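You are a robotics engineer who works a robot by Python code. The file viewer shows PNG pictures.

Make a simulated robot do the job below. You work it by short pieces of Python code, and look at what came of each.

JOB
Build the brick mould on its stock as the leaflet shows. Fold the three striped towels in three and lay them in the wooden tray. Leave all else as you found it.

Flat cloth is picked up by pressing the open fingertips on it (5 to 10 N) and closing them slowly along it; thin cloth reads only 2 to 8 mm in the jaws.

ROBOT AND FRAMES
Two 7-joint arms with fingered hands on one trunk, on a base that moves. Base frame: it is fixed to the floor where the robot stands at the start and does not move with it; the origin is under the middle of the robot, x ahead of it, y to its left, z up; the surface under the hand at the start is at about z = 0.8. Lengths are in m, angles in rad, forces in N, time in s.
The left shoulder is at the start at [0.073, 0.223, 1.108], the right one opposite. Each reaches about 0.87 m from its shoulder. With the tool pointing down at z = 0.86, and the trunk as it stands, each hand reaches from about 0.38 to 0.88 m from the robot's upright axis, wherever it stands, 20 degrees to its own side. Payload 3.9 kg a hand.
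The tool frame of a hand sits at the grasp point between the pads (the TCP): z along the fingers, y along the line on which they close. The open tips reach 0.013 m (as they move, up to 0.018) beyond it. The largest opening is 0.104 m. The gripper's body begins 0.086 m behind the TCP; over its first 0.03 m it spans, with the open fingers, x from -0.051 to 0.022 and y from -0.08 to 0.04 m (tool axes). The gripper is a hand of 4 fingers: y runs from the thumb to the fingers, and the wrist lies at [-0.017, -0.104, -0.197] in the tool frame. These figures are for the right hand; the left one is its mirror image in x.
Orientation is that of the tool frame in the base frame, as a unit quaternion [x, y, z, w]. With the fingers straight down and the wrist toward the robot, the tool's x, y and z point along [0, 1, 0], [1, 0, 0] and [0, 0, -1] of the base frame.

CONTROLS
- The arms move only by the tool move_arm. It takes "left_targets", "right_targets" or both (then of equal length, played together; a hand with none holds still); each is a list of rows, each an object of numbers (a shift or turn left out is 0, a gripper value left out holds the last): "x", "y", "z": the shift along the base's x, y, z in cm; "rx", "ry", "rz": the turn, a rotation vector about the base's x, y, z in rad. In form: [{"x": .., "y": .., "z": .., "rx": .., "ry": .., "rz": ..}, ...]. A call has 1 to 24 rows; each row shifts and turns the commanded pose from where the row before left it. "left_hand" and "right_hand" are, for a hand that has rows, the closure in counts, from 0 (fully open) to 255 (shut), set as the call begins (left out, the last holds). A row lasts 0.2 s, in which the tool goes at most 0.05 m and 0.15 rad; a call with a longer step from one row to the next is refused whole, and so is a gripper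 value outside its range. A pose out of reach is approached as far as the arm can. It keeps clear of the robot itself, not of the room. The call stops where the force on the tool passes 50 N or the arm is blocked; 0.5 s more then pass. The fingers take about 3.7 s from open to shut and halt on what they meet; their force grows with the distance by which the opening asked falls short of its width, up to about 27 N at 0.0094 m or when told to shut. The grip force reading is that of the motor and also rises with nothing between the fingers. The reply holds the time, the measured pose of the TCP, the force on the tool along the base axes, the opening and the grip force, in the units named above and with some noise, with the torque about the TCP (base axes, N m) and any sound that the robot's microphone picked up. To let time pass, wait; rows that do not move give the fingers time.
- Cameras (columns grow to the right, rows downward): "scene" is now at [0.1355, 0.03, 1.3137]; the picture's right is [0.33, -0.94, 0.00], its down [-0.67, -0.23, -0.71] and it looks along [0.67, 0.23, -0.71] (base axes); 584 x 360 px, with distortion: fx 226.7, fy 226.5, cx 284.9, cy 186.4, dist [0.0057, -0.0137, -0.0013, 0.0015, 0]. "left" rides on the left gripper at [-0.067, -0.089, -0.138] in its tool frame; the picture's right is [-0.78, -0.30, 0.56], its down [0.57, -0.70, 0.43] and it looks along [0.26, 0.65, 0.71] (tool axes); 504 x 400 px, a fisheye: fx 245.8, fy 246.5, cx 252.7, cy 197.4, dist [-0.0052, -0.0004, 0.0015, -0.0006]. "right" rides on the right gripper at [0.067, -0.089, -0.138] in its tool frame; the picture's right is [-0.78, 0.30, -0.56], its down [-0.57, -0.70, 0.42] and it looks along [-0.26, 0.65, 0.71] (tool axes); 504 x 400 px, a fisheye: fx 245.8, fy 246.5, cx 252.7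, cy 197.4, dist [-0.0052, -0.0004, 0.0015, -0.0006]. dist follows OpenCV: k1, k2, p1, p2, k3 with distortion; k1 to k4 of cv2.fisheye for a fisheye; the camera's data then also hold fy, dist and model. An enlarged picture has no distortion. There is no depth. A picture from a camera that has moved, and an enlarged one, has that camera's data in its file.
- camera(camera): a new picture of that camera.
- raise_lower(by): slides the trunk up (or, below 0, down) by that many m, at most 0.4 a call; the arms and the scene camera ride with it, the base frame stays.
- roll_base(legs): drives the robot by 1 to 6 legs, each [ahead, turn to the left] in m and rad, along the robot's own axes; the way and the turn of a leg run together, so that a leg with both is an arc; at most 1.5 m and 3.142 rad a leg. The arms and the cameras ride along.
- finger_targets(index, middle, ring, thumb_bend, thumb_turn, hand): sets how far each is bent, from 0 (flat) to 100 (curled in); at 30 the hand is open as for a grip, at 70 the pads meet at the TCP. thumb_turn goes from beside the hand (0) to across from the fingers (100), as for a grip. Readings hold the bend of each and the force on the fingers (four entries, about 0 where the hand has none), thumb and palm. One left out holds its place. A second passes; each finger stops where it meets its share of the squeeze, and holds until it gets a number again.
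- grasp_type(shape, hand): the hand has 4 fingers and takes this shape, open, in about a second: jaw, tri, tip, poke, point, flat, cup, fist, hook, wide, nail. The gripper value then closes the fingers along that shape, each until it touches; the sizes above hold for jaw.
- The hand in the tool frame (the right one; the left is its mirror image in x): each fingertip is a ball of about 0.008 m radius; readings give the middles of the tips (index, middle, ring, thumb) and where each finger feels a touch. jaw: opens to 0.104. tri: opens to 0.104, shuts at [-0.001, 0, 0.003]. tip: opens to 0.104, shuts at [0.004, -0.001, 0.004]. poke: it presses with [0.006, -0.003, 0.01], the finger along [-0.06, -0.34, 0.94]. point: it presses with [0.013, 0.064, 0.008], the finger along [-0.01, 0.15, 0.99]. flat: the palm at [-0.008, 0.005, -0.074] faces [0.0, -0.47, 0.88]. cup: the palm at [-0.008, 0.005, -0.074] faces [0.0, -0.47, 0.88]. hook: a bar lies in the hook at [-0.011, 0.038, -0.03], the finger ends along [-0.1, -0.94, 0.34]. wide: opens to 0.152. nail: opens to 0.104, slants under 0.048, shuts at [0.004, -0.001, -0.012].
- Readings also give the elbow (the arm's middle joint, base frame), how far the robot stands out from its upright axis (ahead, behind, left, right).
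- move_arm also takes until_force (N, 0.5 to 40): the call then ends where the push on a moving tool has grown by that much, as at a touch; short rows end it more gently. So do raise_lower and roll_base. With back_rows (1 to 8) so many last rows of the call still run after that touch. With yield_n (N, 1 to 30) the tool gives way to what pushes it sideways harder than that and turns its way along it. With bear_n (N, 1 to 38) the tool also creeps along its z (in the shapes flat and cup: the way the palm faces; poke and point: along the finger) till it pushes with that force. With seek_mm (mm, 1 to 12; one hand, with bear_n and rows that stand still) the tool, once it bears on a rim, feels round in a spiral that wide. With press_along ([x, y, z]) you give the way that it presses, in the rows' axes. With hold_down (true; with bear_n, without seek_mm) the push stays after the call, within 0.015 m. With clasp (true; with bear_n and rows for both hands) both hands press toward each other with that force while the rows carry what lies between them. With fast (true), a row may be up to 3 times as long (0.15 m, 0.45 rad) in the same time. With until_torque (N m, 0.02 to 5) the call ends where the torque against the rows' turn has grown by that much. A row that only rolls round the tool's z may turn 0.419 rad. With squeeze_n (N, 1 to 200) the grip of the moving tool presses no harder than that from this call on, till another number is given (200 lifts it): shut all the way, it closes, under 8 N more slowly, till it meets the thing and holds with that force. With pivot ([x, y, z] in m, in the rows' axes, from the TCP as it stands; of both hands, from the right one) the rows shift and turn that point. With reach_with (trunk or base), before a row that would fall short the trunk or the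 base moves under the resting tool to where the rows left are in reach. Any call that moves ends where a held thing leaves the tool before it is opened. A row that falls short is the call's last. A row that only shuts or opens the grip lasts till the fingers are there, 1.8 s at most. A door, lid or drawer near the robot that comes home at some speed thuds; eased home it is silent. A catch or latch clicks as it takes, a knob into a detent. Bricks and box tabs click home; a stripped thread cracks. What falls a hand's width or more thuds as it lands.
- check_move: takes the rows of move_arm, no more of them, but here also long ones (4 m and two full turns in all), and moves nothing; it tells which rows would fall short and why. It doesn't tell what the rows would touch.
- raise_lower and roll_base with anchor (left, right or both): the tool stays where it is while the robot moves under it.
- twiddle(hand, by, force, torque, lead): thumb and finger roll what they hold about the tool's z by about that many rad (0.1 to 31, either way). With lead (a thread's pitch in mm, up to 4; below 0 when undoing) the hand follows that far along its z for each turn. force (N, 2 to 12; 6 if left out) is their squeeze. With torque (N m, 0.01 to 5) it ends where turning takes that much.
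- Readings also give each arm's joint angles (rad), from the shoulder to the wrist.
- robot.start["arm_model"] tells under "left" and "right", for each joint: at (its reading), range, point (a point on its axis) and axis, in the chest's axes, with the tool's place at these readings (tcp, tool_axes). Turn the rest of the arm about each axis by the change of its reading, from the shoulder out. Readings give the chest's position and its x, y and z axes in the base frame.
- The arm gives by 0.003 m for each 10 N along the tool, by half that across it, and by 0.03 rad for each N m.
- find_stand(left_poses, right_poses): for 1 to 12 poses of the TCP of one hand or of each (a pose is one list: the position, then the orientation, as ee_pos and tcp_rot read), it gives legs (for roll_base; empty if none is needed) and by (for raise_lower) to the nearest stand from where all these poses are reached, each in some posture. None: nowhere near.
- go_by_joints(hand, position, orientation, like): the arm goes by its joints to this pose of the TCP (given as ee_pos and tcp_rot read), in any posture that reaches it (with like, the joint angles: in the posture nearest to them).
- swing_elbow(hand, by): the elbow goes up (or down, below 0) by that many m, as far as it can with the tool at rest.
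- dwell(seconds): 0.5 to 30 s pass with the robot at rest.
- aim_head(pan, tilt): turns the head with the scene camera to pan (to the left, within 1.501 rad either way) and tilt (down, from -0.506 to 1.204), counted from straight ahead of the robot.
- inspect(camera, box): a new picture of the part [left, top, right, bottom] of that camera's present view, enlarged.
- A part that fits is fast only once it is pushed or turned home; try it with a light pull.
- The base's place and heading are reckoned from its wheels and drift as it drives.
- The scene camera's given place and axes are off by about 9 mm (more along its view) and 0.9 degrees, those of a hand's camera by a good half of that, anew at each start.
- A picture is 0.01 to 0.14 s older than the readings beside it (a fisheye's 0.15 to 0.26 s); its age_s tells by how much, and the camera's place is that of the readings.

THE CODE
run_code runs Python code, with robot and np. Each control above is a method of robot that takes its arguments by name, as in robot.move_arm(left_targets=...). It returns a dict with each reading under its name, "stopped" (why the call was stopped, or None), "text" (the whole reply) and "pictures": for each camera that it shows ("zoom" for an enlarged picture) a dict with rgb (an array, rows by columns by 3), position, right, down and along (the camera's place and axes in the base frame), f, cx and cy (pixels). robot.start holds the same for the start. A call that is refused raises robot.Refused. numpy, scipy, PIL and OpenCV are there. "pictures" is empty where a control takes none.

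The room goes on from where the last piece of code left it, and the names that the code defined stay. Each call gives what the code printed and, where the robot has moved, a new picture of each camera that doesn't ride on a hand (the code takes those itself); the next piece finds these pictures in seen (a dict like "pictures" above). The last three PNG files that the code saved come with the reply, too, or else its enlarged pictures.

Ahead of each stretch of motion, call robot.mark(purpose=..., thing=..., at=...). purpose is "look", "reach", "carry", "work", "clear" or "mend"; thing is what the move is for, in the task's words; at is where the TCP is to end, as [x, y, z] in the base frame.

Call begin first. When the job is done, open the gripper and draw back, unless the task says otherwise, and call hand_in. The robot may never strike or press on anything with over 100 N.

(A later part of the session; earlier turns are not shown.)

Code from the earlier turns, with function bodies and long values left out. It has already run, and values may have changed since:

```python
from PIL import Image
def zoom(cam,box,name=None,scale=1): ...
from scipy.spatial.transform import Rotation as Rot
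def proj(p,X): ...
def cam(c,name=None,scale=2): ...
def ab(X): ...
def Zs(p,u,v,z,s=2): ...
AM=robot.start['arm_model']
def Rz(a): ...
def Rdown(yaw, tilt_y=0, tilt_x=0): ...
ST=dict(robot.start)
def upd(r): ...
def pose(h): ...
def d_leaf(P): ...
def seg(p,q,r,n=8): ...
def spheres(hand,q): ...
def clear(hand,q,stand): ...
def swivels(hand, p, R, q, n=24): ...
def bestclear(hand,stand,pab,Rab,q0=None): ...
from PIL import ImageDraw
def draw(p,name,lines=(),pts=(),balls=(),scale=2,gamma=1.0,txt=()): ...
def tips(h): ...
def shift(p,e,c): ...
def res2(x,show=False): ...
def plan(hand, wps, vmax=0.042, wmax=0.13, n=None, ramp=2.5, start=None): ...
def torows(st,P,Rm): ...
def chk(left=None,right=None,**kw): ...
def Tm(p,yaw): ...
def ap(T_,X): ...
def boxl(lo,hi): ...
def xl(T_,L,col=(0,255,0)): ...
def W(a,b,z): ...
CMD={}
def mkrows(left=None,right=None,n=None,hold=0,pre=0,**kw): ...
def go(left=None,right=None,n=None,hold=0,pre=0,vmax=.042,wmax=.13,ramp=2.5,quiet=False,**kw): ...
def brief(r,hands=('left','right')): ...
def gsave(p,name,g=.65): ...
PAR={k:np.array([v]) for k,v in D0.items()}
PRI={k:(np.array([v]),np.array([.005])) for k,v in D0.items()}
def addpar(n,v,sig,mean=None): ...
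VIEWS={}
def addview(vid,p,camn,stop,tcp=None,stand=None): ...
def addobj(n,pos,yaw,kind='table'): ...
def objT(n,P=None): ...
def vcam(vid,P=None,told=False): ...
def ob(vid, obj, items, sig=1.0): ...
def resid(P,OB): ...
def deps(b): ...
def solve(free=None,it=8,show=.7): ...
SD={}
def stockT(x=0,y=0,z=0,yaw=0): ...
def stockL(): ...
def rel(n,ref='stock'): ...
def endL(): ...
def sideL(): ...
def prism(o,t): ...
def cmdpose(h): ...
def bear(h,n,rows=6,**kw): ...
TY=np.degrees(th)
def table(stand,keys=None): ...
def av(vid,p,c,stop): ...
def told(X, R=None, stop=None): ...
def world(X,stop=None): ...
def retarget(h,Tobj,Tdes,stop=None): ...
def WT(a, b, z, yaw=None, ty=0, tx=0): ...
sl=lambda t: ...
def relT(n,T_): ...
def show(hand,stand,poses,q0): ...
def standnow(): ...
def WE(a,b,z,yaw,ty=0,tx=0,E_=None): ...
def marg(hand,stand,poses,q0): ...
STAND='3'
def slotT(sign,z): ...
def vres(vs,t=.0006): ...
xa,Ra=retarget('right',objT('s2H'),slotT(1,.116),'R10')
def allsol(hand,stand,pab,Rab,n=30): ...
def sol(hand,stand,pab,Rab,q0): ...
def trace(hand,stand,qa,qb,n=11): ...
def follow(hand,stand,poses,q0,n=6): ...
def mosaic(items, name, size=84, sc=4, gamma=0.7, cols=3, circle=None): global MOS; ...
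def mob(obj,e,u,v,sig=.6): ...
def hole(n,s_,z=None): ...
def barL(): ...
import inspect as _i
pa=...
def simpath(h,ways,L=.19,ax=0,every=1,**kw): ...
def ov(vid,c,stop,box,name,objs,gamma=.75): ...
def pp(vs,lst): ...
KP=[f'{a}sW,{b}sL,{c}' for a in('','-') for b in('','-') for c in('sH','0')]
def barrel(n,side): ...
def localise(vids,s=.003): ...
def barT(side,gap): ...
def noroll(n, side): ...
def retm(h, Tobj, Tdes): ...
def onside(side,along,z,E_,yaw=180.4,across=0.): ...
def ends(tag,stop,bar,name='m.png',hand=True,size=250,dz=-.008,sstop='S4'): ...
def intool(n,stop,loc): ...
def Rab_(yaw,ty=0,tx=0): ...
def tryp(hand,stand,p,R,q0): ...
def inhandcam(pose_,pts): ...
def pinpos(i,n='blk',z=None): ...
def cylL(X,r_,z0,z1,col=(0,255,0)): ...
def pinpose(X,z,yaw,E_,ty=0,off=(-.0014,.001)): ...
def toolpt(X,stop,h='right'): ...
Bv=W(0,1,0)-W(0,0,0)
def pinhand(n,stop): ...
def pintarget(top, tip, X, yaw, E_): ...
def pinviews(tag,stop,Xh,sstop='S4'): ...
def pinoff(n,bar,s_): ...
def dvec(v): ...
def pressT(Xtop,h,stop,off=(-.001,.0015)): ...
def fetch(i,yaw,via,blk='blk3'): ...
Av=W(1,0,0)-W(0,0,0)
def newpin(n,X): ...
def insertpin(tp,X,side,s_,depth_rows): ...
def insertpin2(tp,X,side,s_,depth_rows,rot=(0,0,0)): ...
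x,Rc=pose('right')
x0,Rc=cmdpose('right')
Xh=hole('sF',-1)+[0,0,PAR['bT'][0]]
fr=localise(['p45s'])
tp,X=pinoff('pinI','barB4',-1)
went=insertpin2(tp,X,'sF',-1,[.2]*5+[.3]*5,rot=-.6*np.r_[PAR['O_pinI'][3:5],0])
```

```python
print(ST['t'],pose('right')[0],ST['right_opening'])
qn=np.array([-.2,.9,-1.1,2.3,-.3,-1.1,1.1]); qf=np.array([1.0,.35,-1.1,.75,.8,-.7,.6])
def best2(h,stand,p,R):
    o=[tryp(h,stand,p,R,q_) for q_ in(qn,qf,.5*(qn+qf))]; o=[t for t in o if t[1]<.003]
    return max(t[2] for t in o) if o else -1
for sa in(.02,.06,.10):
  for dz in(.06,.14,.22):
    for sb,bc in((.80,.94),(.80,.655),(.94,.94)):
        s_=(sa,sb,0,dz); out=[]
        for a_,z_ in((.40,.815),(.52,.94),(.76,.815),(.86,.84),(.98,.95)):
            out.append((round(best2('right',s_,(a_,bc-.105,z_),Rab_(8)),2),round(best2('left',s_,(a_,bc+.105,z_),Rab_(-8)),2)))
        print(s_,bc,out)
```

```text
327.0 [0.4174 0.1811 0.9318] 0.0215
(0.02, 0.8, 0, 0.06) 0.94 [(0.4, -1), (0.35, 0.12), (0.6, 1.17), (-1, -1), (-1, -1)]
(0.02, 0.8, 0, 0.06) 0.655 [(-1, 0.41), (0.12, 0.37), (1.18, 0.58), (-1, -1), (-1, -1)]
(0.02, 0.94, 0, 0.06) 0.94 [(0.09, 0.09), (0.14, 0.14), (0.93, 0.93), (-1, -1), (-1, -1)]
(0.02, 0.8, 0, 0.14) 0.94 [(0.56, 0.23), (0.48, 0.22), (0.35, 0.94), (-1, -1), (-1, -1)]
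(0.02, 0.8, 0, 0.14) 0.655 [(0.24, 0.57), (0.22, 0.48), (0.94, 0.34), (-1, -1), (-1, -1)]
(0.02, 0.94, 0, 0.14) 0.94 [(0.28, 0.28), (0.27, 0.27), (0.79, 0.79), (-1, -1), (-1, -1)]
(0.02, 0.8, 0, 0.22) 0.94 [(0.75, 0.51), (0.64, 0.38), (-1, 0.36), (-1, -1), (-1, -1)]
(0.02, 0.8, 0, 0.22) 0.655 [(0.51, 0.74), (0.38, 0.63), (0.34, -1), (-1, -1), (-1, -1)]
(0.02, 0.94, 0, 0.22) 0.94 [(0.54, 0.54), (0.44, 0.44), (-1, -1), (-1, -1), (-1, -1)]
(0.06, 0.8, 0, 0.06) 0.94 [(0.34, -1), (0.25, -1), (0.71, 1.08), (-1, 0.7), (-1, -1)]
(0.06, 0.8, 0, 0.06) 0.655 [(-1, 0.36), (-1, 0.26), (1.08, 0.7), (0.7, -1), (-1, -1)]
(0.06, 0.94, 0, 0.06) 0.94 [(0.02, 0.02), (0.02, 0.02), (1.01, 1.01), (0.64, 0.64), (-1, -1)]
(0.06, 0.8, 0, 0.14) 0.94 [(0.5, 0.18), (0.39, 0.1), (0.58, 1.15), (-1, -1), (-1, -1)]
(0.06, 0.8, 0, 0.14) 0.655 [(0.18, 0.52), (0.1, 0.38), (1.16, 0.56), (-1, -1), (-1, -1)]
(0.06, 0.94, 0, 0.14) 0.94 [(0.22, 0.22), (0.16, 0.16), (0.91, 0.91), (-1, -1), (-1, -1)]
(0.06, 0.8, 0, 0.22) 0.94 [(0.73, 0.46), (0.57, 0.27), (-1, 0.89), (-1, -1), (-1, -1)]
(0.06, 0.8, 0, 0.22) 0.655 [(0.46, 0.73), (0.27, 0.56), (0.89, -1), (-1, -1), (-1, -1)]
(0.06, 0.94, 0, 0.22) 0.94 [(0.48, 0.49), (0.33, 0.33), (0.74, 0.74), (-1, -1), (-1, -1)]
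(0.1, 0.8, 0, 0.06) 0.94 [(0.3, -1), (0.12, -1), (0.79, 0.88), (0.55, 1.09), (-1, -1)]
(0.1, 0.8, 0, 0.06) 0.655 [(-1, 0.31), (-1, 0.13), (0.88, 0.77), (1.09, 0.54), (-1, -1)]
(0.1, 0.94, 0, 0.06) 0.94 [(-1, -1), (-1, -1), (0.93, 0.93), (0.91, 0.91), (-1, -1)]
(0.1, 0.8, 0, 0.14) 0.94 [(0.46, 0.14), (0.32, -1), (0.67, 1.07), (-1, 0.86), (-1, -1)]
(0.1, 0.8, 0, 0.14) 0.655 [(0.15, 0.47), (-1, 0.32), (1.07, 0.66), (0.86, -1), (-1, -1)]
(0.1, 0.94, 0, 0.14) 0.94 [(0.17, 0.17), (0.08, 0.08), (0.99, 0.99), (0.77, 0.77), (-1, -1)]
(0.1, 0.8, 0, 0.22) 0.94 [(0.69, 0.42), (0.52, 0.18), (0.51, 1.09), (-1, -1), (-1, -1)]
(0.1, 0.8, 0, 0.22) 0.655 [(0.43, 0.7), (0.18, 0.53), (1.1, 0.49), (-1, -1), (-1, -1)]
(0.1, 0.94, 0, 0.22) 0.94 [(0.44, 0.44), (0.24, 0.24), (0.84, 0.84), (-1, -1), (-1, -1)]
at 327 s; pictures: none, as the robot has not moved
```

```python
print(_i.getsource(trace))
st=standnow()
def RB(x,y,z,yaw,ty=0,tx=0):
    # pose given in the robot's own axes -> told pose
    X,Y,H=ST['robot x, y, heading']; return Rz(H)@np.array([x,y,0])+[X,Y,z],Rz(H)@Rdown(yaw,ty,tx)
xl_,Rl=pose('left'); H=ST['robot x, y, heading'][2]; print('left yaw rel',np.degrees(np.arctan2(*(Rz(-H)@Rl[:,1])[[1,0]])),(Rz(-H)@Rl[:,2]).round(2))
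q=simpath('left',[RB(.42,.30,1.0,-15)],L=.01,every=2)
x,Rc=pose('right'); wr=[(x+[0,0,.03],Rc),RB(.36,-.12,1.03,105)]
q=simpath('right',wr,L=.01,every=2)
def toab(P_): return ab(world(P_[0])),Rz(-np.radians(TY)+PAR['B_'+STAND][2])@P_[1]
pa,Ra=toab(RB(.42,-.30,1.0,15)); print(pa); allsol('right',st,pa,Ra)
```

```text
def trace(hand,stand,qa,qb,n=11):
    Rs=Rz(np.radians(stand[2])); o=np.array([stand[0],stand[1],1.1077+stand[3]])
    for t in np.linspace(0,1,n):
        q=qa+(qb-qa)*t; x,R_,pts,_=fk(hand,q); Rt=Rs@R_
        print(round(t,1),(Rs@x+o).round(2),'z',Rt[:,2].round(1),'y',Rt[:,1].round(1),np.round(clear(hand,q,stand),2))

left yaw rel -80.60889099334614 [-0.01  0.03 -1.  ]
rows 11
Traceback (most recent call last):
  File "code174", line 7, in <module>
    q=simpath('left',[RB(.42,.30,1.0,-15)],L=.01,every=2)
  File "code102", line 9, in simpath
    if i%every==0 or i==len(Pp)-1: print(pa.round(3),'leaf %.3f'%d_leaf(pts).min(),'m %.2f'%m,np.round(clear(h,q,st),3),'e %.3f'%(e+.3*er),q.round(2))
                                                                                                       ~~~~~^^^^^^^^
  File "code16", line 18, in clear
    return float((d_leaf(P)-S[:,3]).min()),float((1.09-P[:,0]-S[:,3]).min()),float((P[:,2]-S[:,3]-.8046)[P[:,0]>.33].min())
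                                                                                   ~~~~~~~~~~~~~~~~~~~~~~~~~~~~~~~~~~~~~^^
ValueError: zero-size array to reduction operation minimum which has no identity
at 327 s; pictures: none, as the robot has not moved
```

```python
def clear(hand,q,stand):
    S=spheres(hand,q); P=S[:,:3]@Rz(np.radians(stand[2])).T+[stand[0],stand[1],1.1077+stand[3]]
    return float((d_leaf(P)-S[:,3]).min()),float((1.09-P[:,0]-S[:,3]).min()),float(np.r_[(P[:,2]-S[:,3]-.8046)[P[:,0]>.33],9].min())
q=simpath('left',[RB(.42,.30,1.0,-15)],L=.01,every=2)
x,Rc=pose('right'); wr=[(x+[0,0,.03],Rc),RB(.36,-.12,1.03,105)]
q=simpath('right',wr,L=.01,every=2)
def toab(P_): return ab(world(P_[0])),Rz(-np.radians(TY)+PAR['B_'+STAND][2])@P_[1]
pa,Ra=toab(RB(.42,-.30,1.0,15)); print(pa); allsol('right',st,pa,Ra)
qt,e,m,c=tryp('right',st,pa,Ra,[-.1,1.2,-.6,2.1,0,-1.3,.6]); print(qt.round(2),e,m); trace('right',st,q,qt)
```

```text
rows 11
[0.188 0.628 1.001] leaf 0.639 m 0.39 [0.593 0.837 9.   ] e 0.000 [-0.12  1.45  0.25  1.53  2.06 -1.62 -1.42]
[0.217 0.594 1.001] leaf 0.606 m 0.55 [0.563 0.81  9.   ] e 0.000 [-0.32  1.36  0.44  1.78  1.97 -1.46 -1.11]
[0.251 0.555 1.001] leaf 0.569 m 0.46 [0.531 0.781 9.   ] e 0.000 [-0.41  1.22  0.53  2.06  1.76 -1.33 -0.72]
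[0.285 0.515 1.   ] leaf 0.531 m 0.22 [0.495 0.752 9.   ] e 0.000 [-0.45  1.13  0.5   2.3   1.48 -1.22 -0.29]
[0.319 0.476 1.   ] leaf 0.495 m 0.03 [0.464 0.719 0.213] e 0.000 [-0.46  1.12  0.36  2.48  1.13 -1.17  0.18]
[0.337 0.456 1.   ] leaf 0.477 m 0.02 [0.455 0.715 0.201] e 0.049 [-0.43  1.15  0.25  2.49  0.94 -1.18  0.46]
rows 7
[0.445 0.092 0.944] leaf 0.349 m 0.36 [0.26  0.339 0.155] e 0.000 [ 0.78  1.1  -1.1   2.15 -1.31  1.2   1.83]
[0.458 0.092 0.993] leaf 0.360 m 0.27 [0.283 0.332 0.204] e 0.000 [ 0.92  1.25 -1.11  2.24 -1.18  1.11  1.96]
[0.52  0.094 1.026] leaf 0.320 m 0.30 [0.269 0.344 0.238] e 0.000 [ 0.97  1.46 -1.09  2.22 -1.03  1.07  1.98]
[0.561 0.096 1.03 ] leaf 0.287 m 0.36 [0.241 0.351 0.242] e 0.000 [ 1.    1.53 -1.12  2.15 -0.97  1.05  1.94]
[ 0.7231 -0.0033  1.    ]
    0.15 [ 0.04  2.42 -0.63  2.33 -0.61  0.04  2.64] [0.098 0.305 0.212] elbow [ 0.55 -0.31  1.43]
    0.12 [-0.11  0.44  0.51  2.29 -2.31  1.7   2.88] [0.098 0.305 0.103] elbow [ 0.49 -0.28  0.97]
    0.1 [ 2.21 -0.31  2.4   2.29 -1.03 -1.37 -1.87] [0.098 0.305 0.212] elbow [0.46 0.12 1.34]
    0.08 [-0.63  1.52  0.51  2.2  -1.75  0.86 -2.93] [0.098 0.305 0.212] elbow [ 0.56 -0.42  1.23]
    0.07 [ 0.06  2.42 -0.69  2.44 -0.04 -0.06  2.04] [0.098 0.305 0.212] elbow [ 0.55 -0.32  1.44]
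[-0.46  1.2   0.26  2.49  0.95 -1.14  0.48] 0.048617136020251556 0.020000000000000018
0.0 [0.56 0.1  1.03] z [ 0.  0. -1.] y [-0.8  0.6 -0. ] [0.24 0.35 0.24]
0.1 [0.53 0.15 1.07] z [-0.1  0.3 -1. ] y [-0.8  0.6  0.3] [0.25 0.35 0.27]
0.2 [0.53 0.19 1.12] z [-0.2  0.5 -0.8] y [-0.6  0.6  0.5] [0.25 0.36 0.3 ]
0.3 [0.56 0.22 1.16] z [-0.2  0.7 -0.7] y [-0.5  0.6  0.7] [0.25 0.36 0.33]
0.4 [0.61 0.23 1.19] z [-0.1  0.8 -0.6] y [-0.3  0.6  0.8] [0.24 0.37 0.32]
0.5 [0.66 0.23 1.19] z [ 0.1  0.8 -0.6] y [-0.1  0.6  0.8] [0.24 0.36 0.3 ]
0.6 [0.72 0.2  1.17] z [ 0.2  0.7 -0.7] y [0.1 0.6 0.8] [0.22 0.33 0.29]
0.7 [0.76 0.16 1.13] z [ 0.3  0.6 -0.8] y [0.3 0.7 0.6] [0.16 0.28 0.28]
0.8 [0.78 0.11 1.08] z [ 0.2  0.4 -0.9] y [0.5 0.7 0.5] [0.11 0.26 0.27]
0.9 [0.77 0.05 1.03] z [ 0.1  0.2 -1. ] y [0.6 0.8 0.2] [0.08 0.26 0.23]
1.0 [ 0.75 -0.02  0.99] z [-0. -0. -1.] y [ 0.6  0.8 -0. ] [0.08 0.28 0.2 ]
at 327 s; pictures: none, as the robot has not moved
```

```python
wl=[RB(.50,.33,.98,-25)]; q=simpath('left',wl,L=.01,every=3)
x,Rc=pose('right'); wr=[(x+[0,0,.03],Rc),RB(.45,-.22,1.0,92)]; q=simpath('right',wr,L=.01,every=3)
def drive(st,legs,n=8):
    a_,b_,h=st[0],st[1],np.radians(st[2]); out=[]
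    for d,t in legs:
        for i in range(n):
            a_+=d/n*np.cos(h+t/n/2); b_+=d/n*np.sin(h+t/n/2); h+=t/n; out.append((a_,b_,np.degrees(h)))
    return np.array(out)
from scipy.optimize import fsolve
goal=np.array([.07,.80,8.])
def legs_(p): return [[0,p[0]],[p[1],0],[.28,np.radians(goal[2]-st[2])-p[0]]]
p=fsolve(lambda p:drive(st,legs_(p),40)[-1][:2]-goal[:2],[1.2,.6]); legs=legs_(p); print(np.round(legs,3))
tr=drive(st,legs)
for a_,b_,h in tr[::2].tolist()+[tr[-1].tolist()]:
    Rh=Rz(np.radians(h))[:2,:2]; cs=np.array([[.24,.22],[.24,-.22],[-.24,-.22],[-.24,.22]])@Rh.T+[a_,b_]
    print(round(a_,2),round(b_,2),round(h),'base a max %.2f'%cs[:,0].max(),'L',(Rh@[.5,.33]+[a_,b_]).round(2),'R',(Rh@[.45,-.22]+[a_,b_]).round(2))
```

```text
rows 10
[0.19  0.63  1.001] leaf 0.637 m 0.39 [0.592 0.835 9.   ] e 0.000 [-0.1   1.45  0.22  1.52  2.06 -1.62 -1.42]
[0.256 0.595 0.993] leaf 0.569 m 0.66 [0.529 0.772 9.   ] e 0.000 [-0.22  1.35  0.33  1.82  1.9  -1.35 -0.95]
[0.329 0.556 0.985] leaf 0.490 m 0.42 [0.456 0.709 0.199] e 0.000 [-0.23  1.31  0.22  2.09  1.55 -1.08 -0.33]
[0.378 0.53  0.98 ] leaf 0.437 m 0.29 [0.408 0.659 0.192] e 0.000 [-0.12  1.37 -0.01  2.22  1.22 -0.95  0.2 ]
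rows 10
[0.445 0.092 0.945] leaf 0.349 m 0.36 [0.26  0.339 0.155] e 0.000 [ 0.78  1.1  -1.1   2.15 -1.31  1.21  1.83]
[0.489 0.089 0.987] leaf 0.329 m 0.28 [0.27  0.34  0.198] e 0.000 [ 0.88  1.36 -1.11  2.23 -1.14  1.05  1.95]
[0.611 0.082 0.999] leaf 0.227 m 0.46 [0.185 0.323 0.211] e 0.000 [ 0.86  1.57 -1.08  2.05 -0.95  1.03  1.82]
[0.694 0.077 1.   ] leaf 0.155 m 0.67 [0.13  0.251 0.212] e 0.000 [ 0.89  1.58 -1.12  1.84 -0.87  1.07  1.74]
[[ 0.     1.259]
 [ 0.685  0.   ]
 [ 0.28  -1.82 ]]
0.21 -0.04 49 base a max 0.53 L [0.29 0.55] R [0.67 0.15]
0.21 -0.04 67 base a max 0.50 L [0.1  0.54] R [0.59 0.28]
0.21 -0.04 85 base a max 0.45 L [-0.08  0.48] R [0.47 0.39]
0.21 -0.04 103 base a max 0.48 L [-0.23  0.37] R [0.32 0.44]
0.18 0.03 112 base a max 0.47 L [-0.32  0.37] R [0.21 0.53]
0.11 0.19 112 base a max 0.41 L [-0.38  0.53] R [0.14 0.69]
0.05 0.35 112 base a max 0.34 L [-0.45  0.69] R [0.08 0.85]
-0.02 0.51 112 base a max 0.28 L [-0.51  0.85] R [0.01 1.01]
-0.06 0.62 99 base a max 0.20 L [-0.47  1.06] R [0.08 1.1 ]
-0.06 0.69 73 base a max 0.22 L [-0.23  1.27] R [0.28 1.06]
-0.02 0.75 47 base a max 0.30 L [0.08 1.34] R [0.45 0.93]
0.04 0.79 21 base a max 0.34 L [0.38 1.28] R [0.54 0.75]
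0.07 0.8 8 base a max 0.34 L [0.52 1.2 ] R [0.55 0.65]
at 327 s; pictures: none, as the robot has not moved
```

```python
robot.mark(purpose='clear',thing='brick mould',at=[float(v) for v in wr[-1][0]])
r=go(left=wl,right=wr,left_hand=150,right_hand=150)
ps=cam('scene'); av('s47',ps,'scene','S4')
ov('mould_done','scene','S4',[95,140,295,290],'z1.png',[],gamma=.75)
robot.mark(purpose='reach',thing='red striped towel',at=[float(v) for v in WT(.40,.94,.82)])
r=upd(robot.raise_lower(by=.06)); CMD.clear()
r=upd(robot.roll_base(legs=[[float(a_),float(b_)] for a_,b_ in legs])); brief(r); print(ST['robot x, y, heading'])
r=upd(robot.aim_head(pan=0.,tilt=.98)); print(standnow()); ps=cam('scene','s.png')
```

```text
t 329.4 stopped: None
  left pos [0.2569, 0.5939, 0.9804] F [0.3, -0.1, 0.3] M [0.0, 0.07, 0.0] open 0.0429 grip 0.1 ff [0.1, 0.0, 0.1, 0.0, 0.0, 0.1]
  right pos [0.6645, 0.2208, 0.9998] F [0.7, 0.3, 1.0] M [-0.07, 0.01, 0.05] open 0.04 grip 0.1 ff [0.0, 0.0, 0.0, 0.1, 0.0, 0.0]
t 342.3 stopped: None
  left pos [0.2214, 1.3019, 1.0404] F [0.4, -0.4, 0.5] M [0.07, 0.11, 0.01] open 0.0429 grip 0.0 ff [0.1, 0.0, 0.1, 0.0, 0.0, 0.1]
  right pos [0.3926, 0.7771, 1.06] F [0.7, -0.3, 1.4] M [-0.04, 0.03, 0.04] open 0.04 grip 0.0 ff [0.1, 0.1, 0.0, 0.0, 0.0, 0.1]
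  > cut short: leg 3
[-0.1084, 0.8012, 0.407]
(np.float64(0.06710263731847839), np.float64(0.8118051558386749), np.float64(10.717864341315044), 0.18040000000000012)
at 344 s; pictures: scene, z1.png, s.png
```

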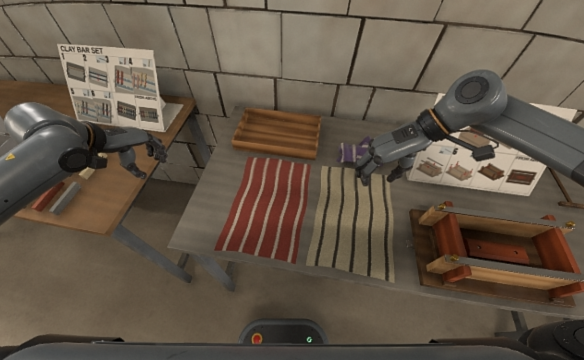

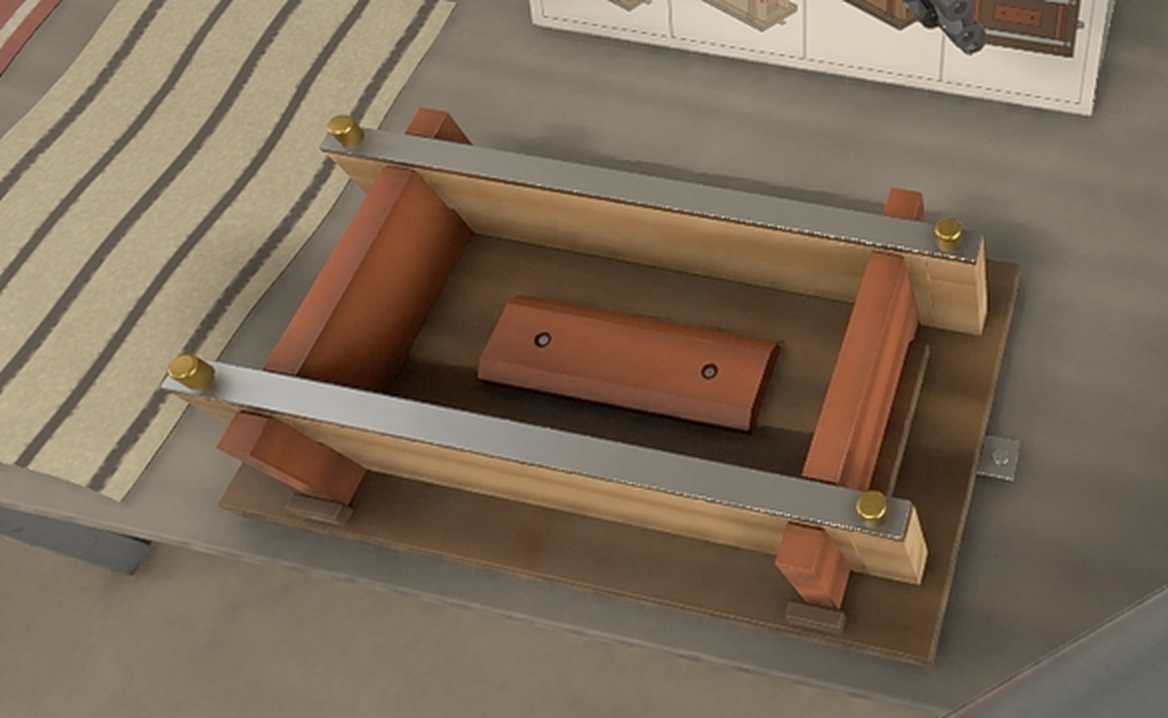

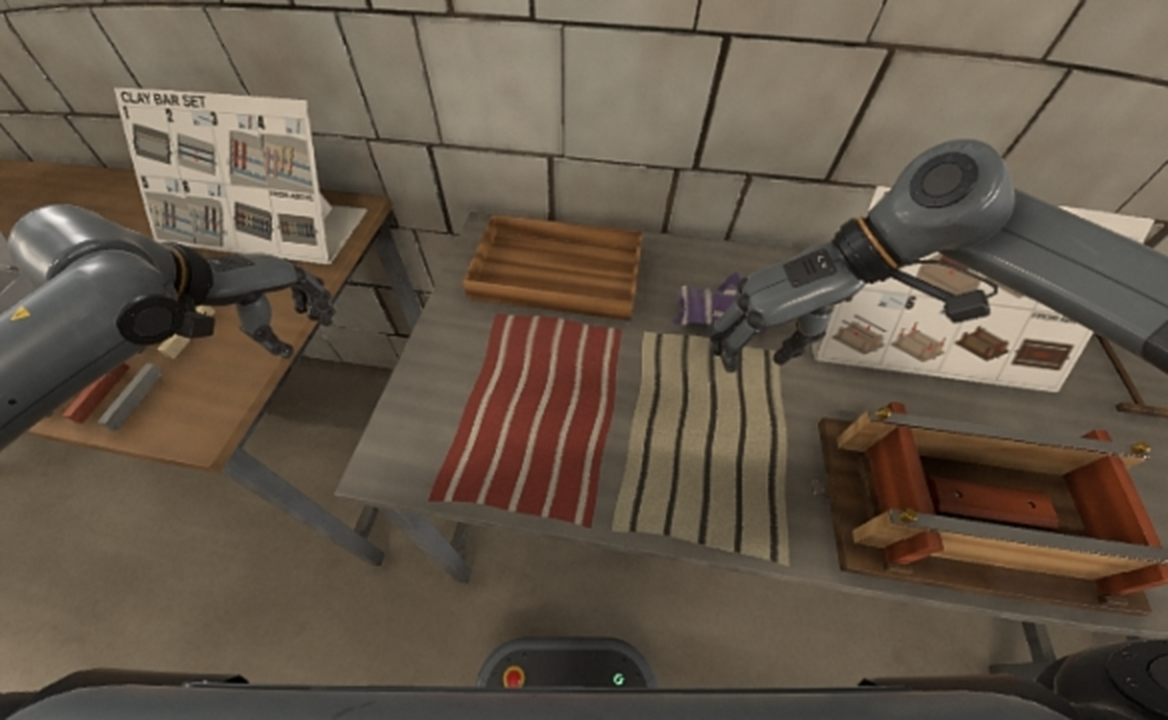

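```python
STAND='4'; addpar('B_4',PAR['B_3'].copy(),[.03,.03,.05])
av('s48',ps,'scene','S5')
ov('u1','scene','S5',[405,195,510,295],'z1.png',[],gamma=.75); ov('u2','scene','S5',[205,148,325,270],'z2.png',[],gamma=.75); ov('u3','scene','S5',[225,98,335,166],'z3.png',[],gamma=.75)
pp(['u1'],[('stock',KP),('barA3',['gS,0,bZ+.0135']),('barB4',['gS,0,bZ+.0135'])])
for v in('u1','u2','u3'): print(VIEWS[v]['p']['rgb'].shape)
```

```text
u1 stock sW,sL,sH [298. 111.]
u1 stock sW,sL,0 [277. 132.]
u1 stock -sW,sL,sH [387. 646.]
u1 stock -sW,sL,0 [360. 657.]
u1 barA3 gS,0,bZ+.0135 [530.  94.]
u1 barB4 gS,0,bZ+.0135 [627. 469.]
(359, 584, 3)
(359, 584, 3)
(359, 584, 3)
at 344 s; pictures: z1.png, z2.png, z3.png
```

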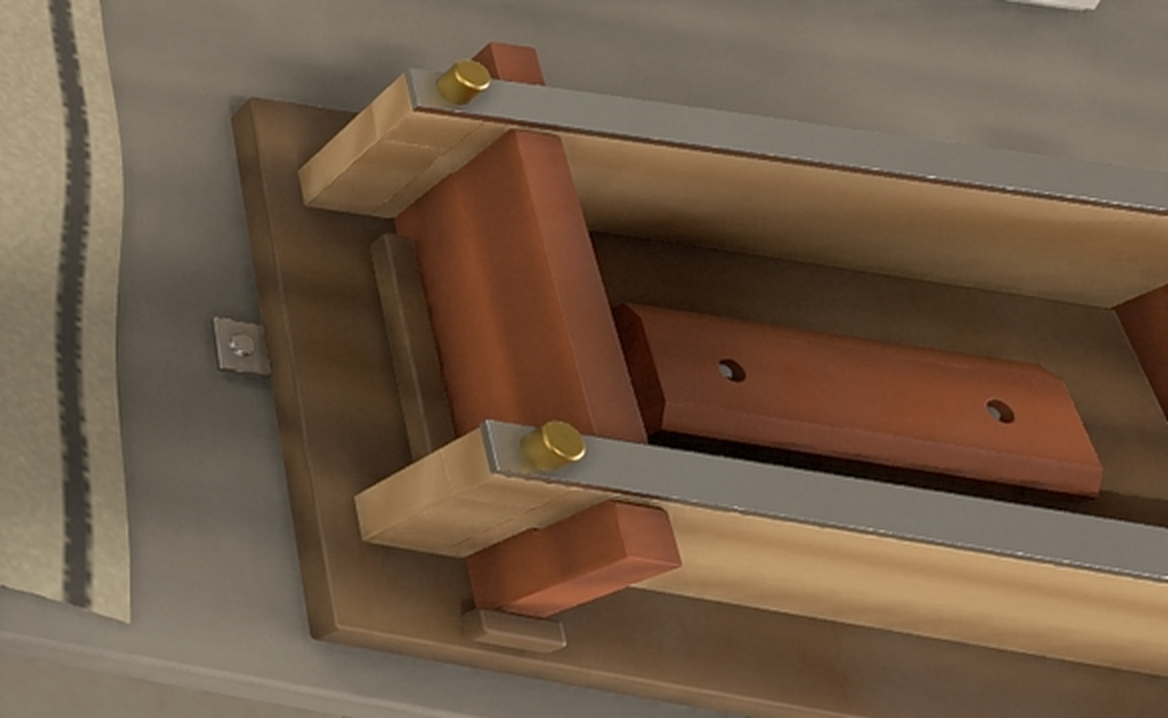

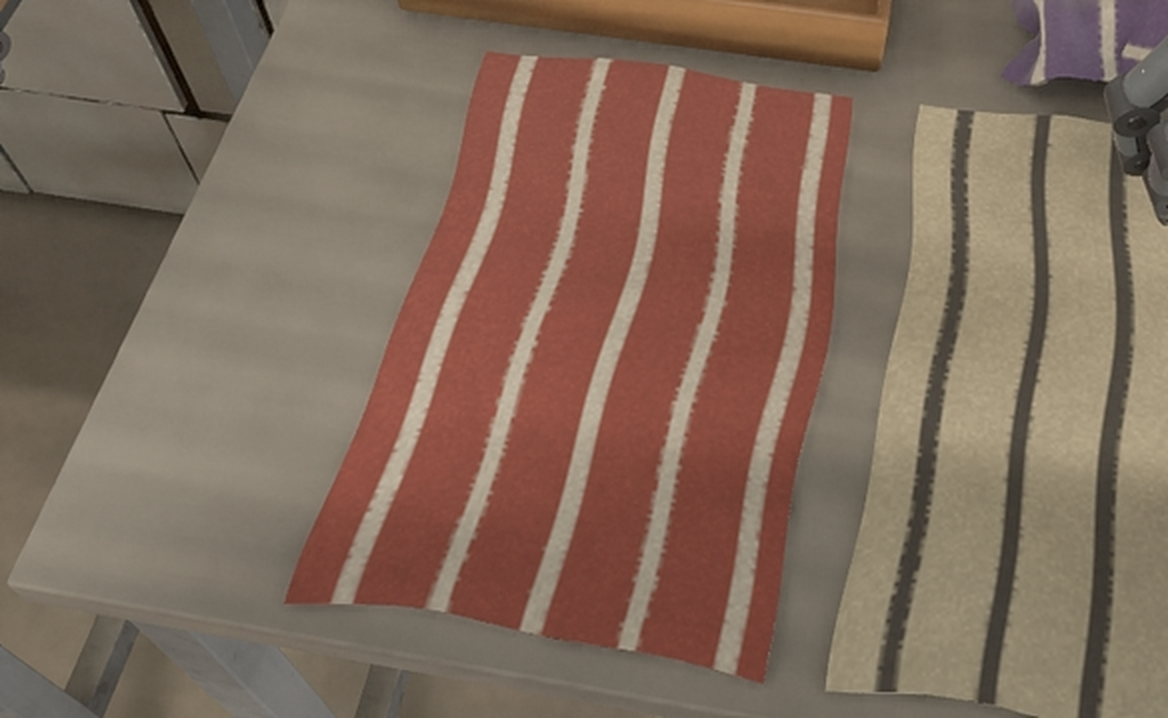

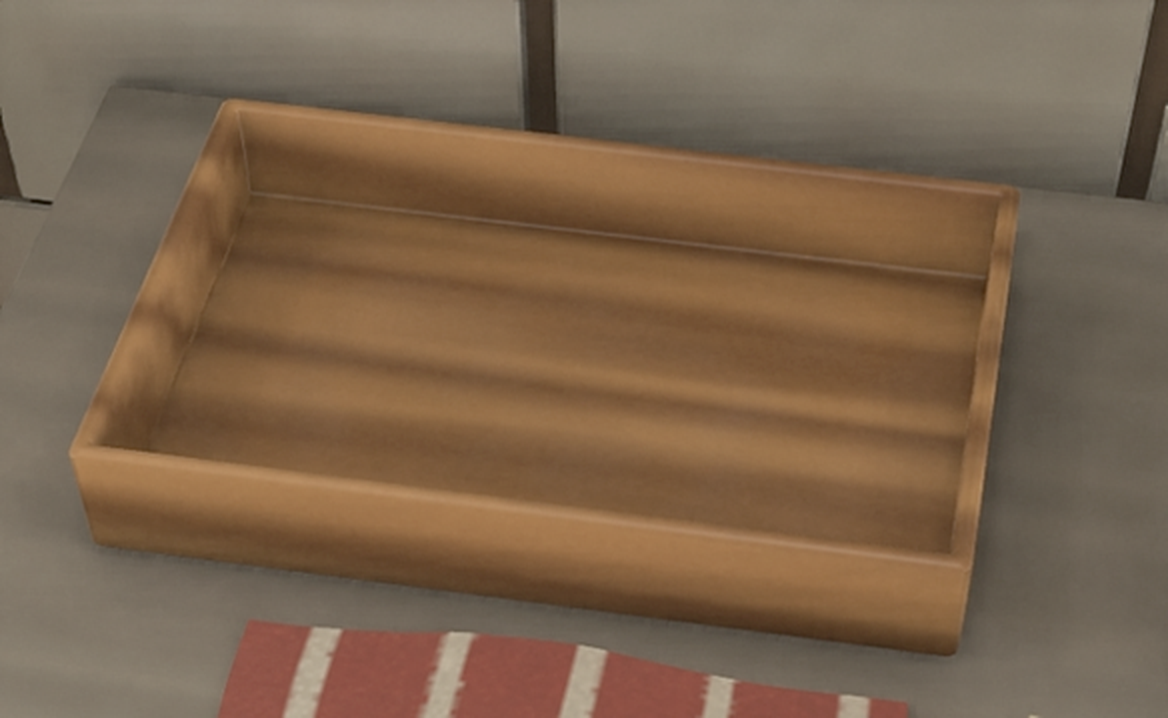

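```python
ob('u1','stock',{'sW,sL,sH':(248,96),'sW,sL,0':(231,118),'-sW,sL,0':(311,637),'0,sy,sZ':(243,344)})
ob('u1','barA3',{'gS,0,bZ+.0135':(475,75),'bL,-bW,bZ':(408,68),'bL,bW,bZ':(414,106),'-bL,bW,bZ|bL,bW,bZ':(1160,209)}); ob('u1','barB4',{'gS,0,bZ+.0135':(566,441),'bL,-bW,bZ':(487,420),'bL,bW,bZ':(497,472),'-bL,bW,bZ|bL,bW,bZ':(1160,578)})
ob('u1','sB',{'gL,gT,0':(305,206),'gL,-gT,0':(298,174)}); ob('u1','sF',{'gL,gT,0':(362,541),'gL,-gT,0':(354,497)})
solve(free=['B_4','E_S5'],show=.7); print(PAR['B_4'],PAR['E_S5'].round(4),standnow())
mosaic([('u4','scene','S5',ap(objT('barA3'),[-.1733,0,.032])),('u5','scene','S5',ap(objT('stock'),[-.1185,-.2036,.02])),('u6','scene','S5',W(.3735,1.209,.8))],'m.png',size=150,sc=3)
```

```text
n 16 rms mm 0.81 [('u1', 'stock', 'sW,sL,sH', np.float64(0.8)), ('u1', 'stock', '-sW,sL,0', np.float64(0.8)), ('u1', 'stock', '0,sy,sZ', np.float64(0.9)), ('u1', 'barA3', 'gS,0,bZ+.0135', np.float64(1.1)), ('u1', 'barA3', 'bL,bW,bZ', np.float64(1.0)), ('u1', 'barB4', 'gS,0,bZ+.0135', np.float64(0.9)), ('u1', 'barB4', 'bL,-bW,bZ', np.float64(1.1)), ('u1', 'barB4', 'bL,bW,bZ', np.float64(0.8)), ('u1', 'sB', 'gL,gT,0', np.float64(0.7)), ('u1', 'sB', 'gL,-gT,0', np.float64(1.5))]
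[-0.0126 -0.0102 -0.0288] [-0.     -0.      0.0006  0.0014 -0.0034 -0.0001] (np.float64(0.0629145044804364), np.float64(0.7973644773480069), np.float64(10.126407438771336), 0.18040000000000012)
at 344 s; pictures: m.png
```

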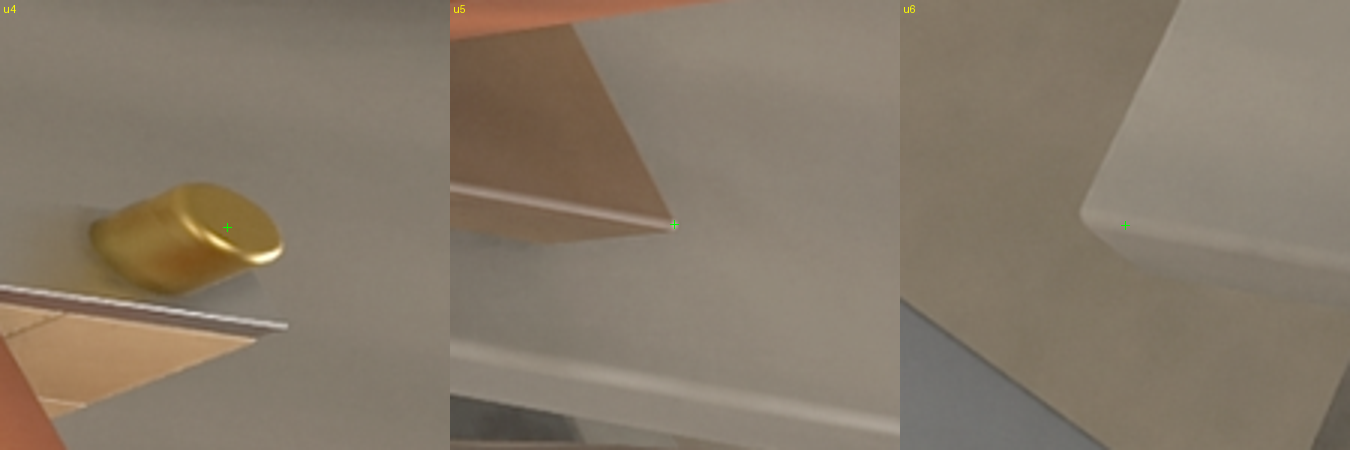

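```python
import cv2
mob('barA3','-gS,0,bZ+.0135',232,221); mob('stock','-sW,-sL,sH',677,227); solve(free=['B_4','E_S5'],show=2); print(standnow())
SS='S5'
def ortho(a0,a1,b0,b1,name,z=.802,ppm=2000,gamma=.75,marks=(),view=None,lines=()):
    # map of the table seen from above (up = away from the robot), from an enlarged scene picture
    if view is None:
        av('_s',cam('scene'),'scene',SS); uv=proj(vcam('_s'),np.array([W(a_,b_,z) for a_ in(a0,a1) for b_ in(b0,b1)]))
        lo=np.clip(uv.min(0)-3,0,[584,360]); hi=np.clip(uv.max(0)+3,0,[584,360]); c_=(lo+hi)/2; hw=max((hi-lo)[0],(hi-lo)[1]*584/360)/2; hh=hw*360/584
        c_=np.clip(c_,[hw,hh],[584-hw,360-hh]); av('_o',zoom('scene',[c_[0]-hw,c_[1]-hh,c_[0]+hw,c_[1]+hh]),'scene',SS); view='_o'
    q=vcam(view); Hh,Ww=int((a1-a0)*ppm),int((b1-b0)*ppm); aa,bb=np.meshgrid(a1-(np.arange(Hh)+.5)/ppm,b1-(np.arange(Ww)+.5)/ppm,indexing='ij')
    X=W(0,0,z)+aa.reshape(-1,1)*Av+bb.reshape(-1,1)*Bv; uv=proj(q,X).astype(np.float32).reshape(Hh,Ww,2)
    im=cv2.remap(np.ascontiguousarray(q['rgb']),uv[...,0],uv[...,1],cv2.INTER_CUBIC); raw=im.copy(); im=Image.fromarray((255*(im/255.)**gamma).astype(np.uint8)); d=ImageDraw.Draw(im,'RGBA')
    f=lambda a_,b_:((b1-b_)*ppm,(a1-a_)*ppm)
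    for a_ in np.arange(np.ceil(a0*20)/20,a1,.05): d.line([f(a_,b0),f(a_,b1)],fill=(0,255,255,70)); d.text((2,f(a_,0)[1]-11),'%.2f'%a_,fill=(255,255,0))
    for b_ in np.arange(np.ceil(b0*20)/20,b1,.05): d.line([f(a0,b_),f(a1,b_)],fill=(0,255,255,70)); d.text((f(0,b_)[0]+2,2),'%.2f'%b_,fill=(255,255,0))
    for m in marks: u,v=f(m[0],m[1]); d.ellipse([u-4,v-4,u+4,v+4],outline=(0,255,0))
    for L in lines: d.line([f(*p_[:2]) for p_ in L],fill=(0,255,0))
    im.save(name); global OM; OM=(a1,b1,ppm); return raw
def om(u,v): return np.array([OM[0]-v/OM[2],OM[1]-u/OM[2]]).round(4)
ortho(.35,.85,.48,1.15,'a.png',ppm=1600)
q=vcam('u2'); RC=[ab(Zs(q,*uv,.802))[:2] for uv in[(764,683),(285,604),(486,52),(853,97)]]; print('red',np.round(RC,4))
q=vcam('u3'); print('tray foot',ab(Zs(q,955,656,.8)),ab(Zs(q,97,545,.8)))
for z_ in(.845,.85,.855,.86): print(z_,[ab(Zs(q,*uv,z_))[:2].round(3) for uv in[(971,566),(69,450),(225,97),(1020,187)]])
print('floor',[ab(Zs(q,*uv,.808))[:2].round(3) for uv in[(251,193),(986,277),(150,447)]])
```

```text
n 18 rms mm 0.81 []
(np.float64(0.06351585411254632), np.float64(0.7969504589627714), np.float64(10.110675994054683), 0.18040000000000012)
red [[0.3931 0.8184]
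 [0.3891 1.0689]
 [0.78   1.0695]
 [0.7843 0.8178]]
tray foot [0.8119 0.8031 0.8   ] [0.8101 1.1392 0.8   ]
0.845 [array([0.815, 0.803]), array([0.815, 1.143]), array([1.033, 1.144]), array([1.034, 0.804])]
0.85 [array([0.811, 0.803]), array([0.81 , 1.141]), array([1.027, 1.142]), array([1.027, 0.804])]
0.855 [array([0.806, 0.803]), array([0.805, 1.138]), array([1.02 , 1.139]), array([1.02 , 0.804])]
0.86 [array([0.801, 0.803]), array([0.8  , 1.135]), array([1.014, 1.136]), array([1.014, 0.804])]
floor [array([1.019, 1.134]), array([1.02 , 0.812]), array([0.858, 1.131])]
at 344 s; pictures: a.png
```

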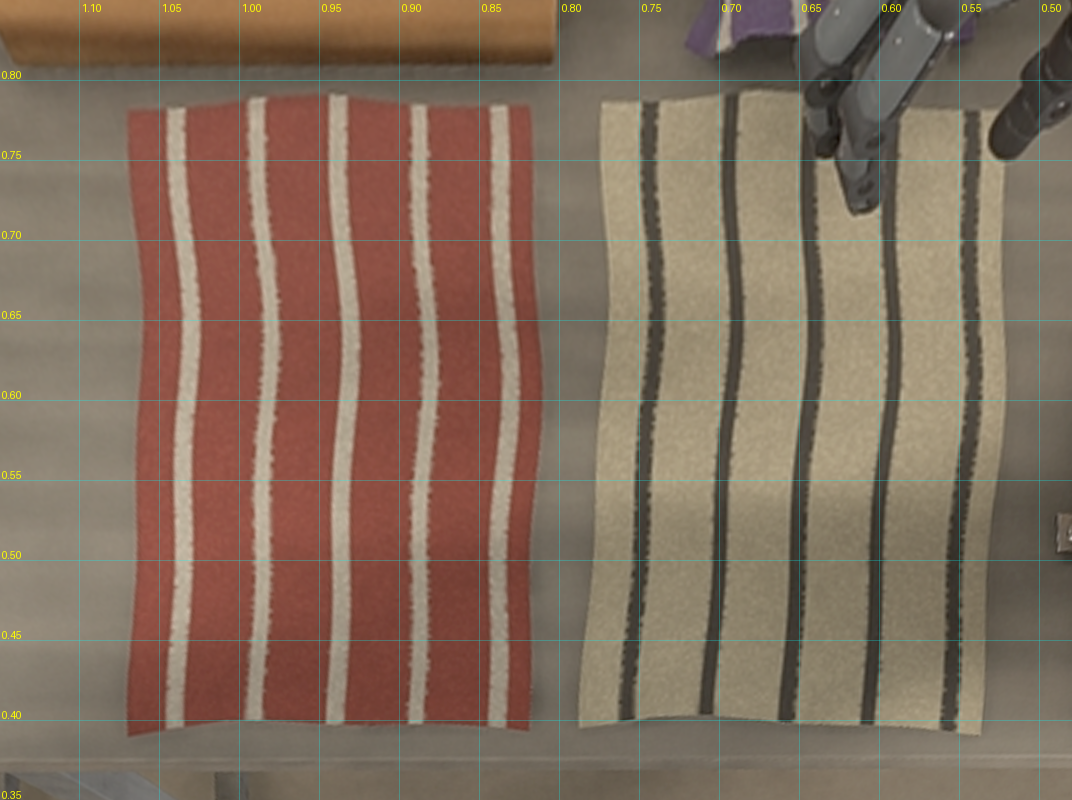

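```python
st=standnow(); E=np.zeros(3)
ql=np.array(ST['left_joint angles']); qr=np.array(ST['right_joint angles']); print(ql,qr)
for h,b_,yaw in(('right',.84,8),('left',1.047,-8)):
    P_=[((a_,b_,z_),Rab_(yaw)) for a_,z_ in((.425,.88),(.425,.815),(.53,.92),(.66,.83),(.755,.815),(.65,.92),(.53,.83))]
    print(h); q=follow(h,st,P_,ql if h=='left' else tryp(h,st,P_[0][0],P_[0][1],qn)[0])
qt,e,m,c=tryp('right',st,(.425,.84,.88),Rab_(8),qn); print(qt.round(2),e,m); allsol('right',st,(.425,.84,.88),Rab_(8)); trace('right',st,qr,qt)
```

```text
[-0.126  1.356  0.003  2.227  1.208 -0.972  0.206] [ 0.59   1.464 -0.724  1.806 -1.026  1.192  1.831]
right
[0.425 0.84  0.88 ] margin 0.41 clear 0.092 err 0.000 [-0.25  0.23 -0.97  2.11 -0.58 -1.38  0.93]
[0.425 0.84  0.815] margin 0.43 clear 0.027 err 0.000 [-0.2   0.31 -1.    1.94 -0.57 -1.24  1.1 ]
[0.53 0.84 0.92] margin 0.49 clear 0.045 err 0.000 [ 0.07  0.22 -0.79  2.02 -0.29 -1.49  0.86]
[0.66 0.84 0.83] margin 0.57 clear 0.042 err 0.000 [ 0.41  0.32 -0.82  1.48 -0.02 -1.13  1.01]
[0.755 0.84  0.815] margin 0.70 clear 0.027 err 0.000 [ 0.72  0.3  -0.94  1.02  0.22 -0.89  1.03]
[0.65 0.84 0.92] margin 0.67 clear 0.045 err 0.000 [ 0.58  0.55 -0.95  1.77  0.2  -1.34  1.16]
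[0.53 0.84 0.83] margin 0.65 clear 0.042 err 0.000 [ 0.27  0.51 -1.09  1.86 -0.15 -1.3   1.3 ]
left
[0.425 1.047 0.88 ] margin 0.13 clear 0.092 err 0.000 [-0.19  1.01 -0.68  2.33  0.13 -0.94  0.78]
[0.425 1.047 0.815] margin 0.22 clear 0.027 err 0.000 [-0.1   1.01 -0.86  2.13 -0.01 -0.77  0.94]
[0.53  1.047 0.92 ] margin 0.33 clear 0.045 err 0.000 [ 0.29  1.04 -0.83  2.17  0.41 -1.    0.84]
[0.66  1.047 0.83 ] margin 0.45 clear 0.042 err 0.000 [ 0.57  0.68 -0.97  1.48  0.49 -0.78  0.67]
[0.755 1.047 0.815] margin 0.79 clear 0.027 err 0.000 [ 0.85  0.39 -1.01  0.86  0.74 -0.62  0.41]
[0.65  1.047 0.92 ] margin 0.77 clear 0.045 err 0.000 [ 0.6   0.82 -0.88  1.74  0.58 -0.98  0.69]
[0.53  1.047 0.83 ] margin 0.58 clear 0.042 err 0.000 [ 0.23  0.91 -0.92  1.93  0.24 -0.83  0.85]
[-0.22  0.26 -0.99  2.11 -0.56 -1.4   0.96] 1.0456580407348502e-07 0.40300993360768267
    0.41 [-0.28  0.2  -0.95  2.1  -0.6  -1.37  0.9 ] [0.466 0.609 0.092] elbow [0.11 0.55 1.01]
    0.41 [ 1.86  0.3  -2.16  2.08 -2.36  1.13 -0.6 ] [0.466 0.565 0.092] elbow [0.46 0.69 1.37]
    0.33 [ 0.22  0.6  -1.28  2.18 -0.27 -1.56  1.43] [0.466 0.609 0.092] elbow [0.27 0.47 1.04]
    0.04 [-0.26  0.24 -0.63  2.27  2.82  1.4  -2.52] [0.466 0.609 0.092] elbow [0.13 0.53 1.01]
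0.0 [0.55 0.66 1.06] z [ 0. -0. -1.] y [-0.2  1.  -0. ] [0.35 0.45 0.27]
0.1 [0.55 0.73 1.03] z [ 0.1  0.2 -1. ] y [-0.2  1.   0.2] [0.34 0.46 0.24]
0.2 [0.55 0.78 1.02] z [ 0.2  0.4 -0.9] y [-0.1  0.9  0.4] [0.34 0.49 0.21]
0.3 [0.56 0.83 1.01] z [ 0.2  0.5 -0.8] y [0.  0.8 0.5] [0.36 0.5  0.19]
0.4 [0.56 0.86 1.  ] z [ 0.3  0.6 -0.8] y [0.2 0.8 0.6] [0.38 0.49 0.18]
0.5 [0.56 0.87 0.99] z [ 0.4  0.5 -0.7] y [0.3 0.7 0.7] [0.41 0.49 0.17]
0.6 [0.56 0.88 0.97] z [ 0.5  0.4 -0.8] y [0.5 0.5 0.7] [0.44 0.49 0.15]
0.7 [0.55 0.87 0.95] z [ 0.5  0.3 -0.8] y [0.7 0.4 0.6] [0.46 0.5  0.13]
0.8 [0.52 0.86 0.92] z [ 0.4  0.2 -0.9] y [0.8 0.3 0.4] [0.45 0.52 0.11]
0.9 [0.48 0.85 0.9 ] z [ 0.2  0.1 -1. ] y [0.9 0.2 0.2] [0.45 0.56 0.1 ]
1.0 [0.42 0.84 0.88] z [ 0. -0. -1.] y [ 1.   0.1 -0. ] [0.47 0.61 0.09]
at 344 s; pictures: none, as the robot has not moved
```

```python
def TP(a,b,z,yaw,tx=0): return WT(a,b,z,yaw,0,tx)
def quat(R_): return [float(v) for v in Rot.from_matrix(R_).as_quat()]
pR=TP(.425,.84,.875,8)
robot.mark(purpose='reach',thing='near edge of the red striped towel',at=[float(v) for v in TP(.425,.84,.815,8)[0]])
r=upd(robot.go_by_joints(hand='right',position=[float(v) for v in pR[0]],orientation=quat(pR[1]),like=[float(v) for v in qt])); brief(r,['right']); CMD.clear(); print(ST['right_joint angles'])
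r=upd(robot.grasp_type(shape='tri',hand='left'))
r=go(left=[TP(.445,1.07,.90,-10),TP(.423,1.047,.828,-8)],right=[TP(.425,.84,.828,8)],left_hand=150,right_hand=150,vmax=.03)
print(ST['left_fingertips'],ST['right_fingertips'],ST['left_joint angles'],ST['right_joint angles'])
pl=cam('left'); gsave(pl,'a.png',.7); pr=cam('right'); gsave(pr,'b.png',.7); ortho(.33,.85,.75,1.15,'c.png',ppm=1600);
```

```text
t 347.2 stopped: None
  right pos [0.2336, 0.9257, 0.8753] F [2.8, -1.1, 5.5] M [-0.04, 0.71, 0.27] open 0.04 grip 0.1 ff [0.1, 0.1, 0.0, 0.1, 0.0, 0.0]
[-0.248, 0.25, -0.974, 2.101, -0.574, -1.367, 0.949]
t 351.1 stopped: None
  left pos [0.1846, 1.1262, 0.8276] F [0.1, -0.3, 0.6] M [0.05, 0.07, 0.01] open 0.0425 grip 0.1 ff [0.0, 0.0, 0.1, 0.0, 0.0, 0.0]
  right pos [0.234, 0.9262, 0.8282] F [2.6, -1.1, 5.5] M [-0.04, 0.68, 0.26] open 0.04 grip 0.1 ff [0.1, 0.1, 0.0, 0.0, 0.0, 0.0]
[[-0.0086, 0.029, 0.0038], [0.0112, 0.0295, 0.0044], [0.0299, -0.0071, -0.0536], [0.0002, -0.0301, 0.0035]] [[0.0091, 0.0289, 0.0048], [-0.0108, 0.0292, 0.0037], [-0.0303, -0.0071, -0.0546], [-0.0003, -0.0299, 0.0024]] [-0.264, 0.833, -0.668, 2.176, 0.051, -0.862, 0.661] [-0.253, 0.262, -0.967, 1.969, -0.593, -1.248, 1.021]
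at 351 s; pictures: scene, a.png, b.png, c.png
```

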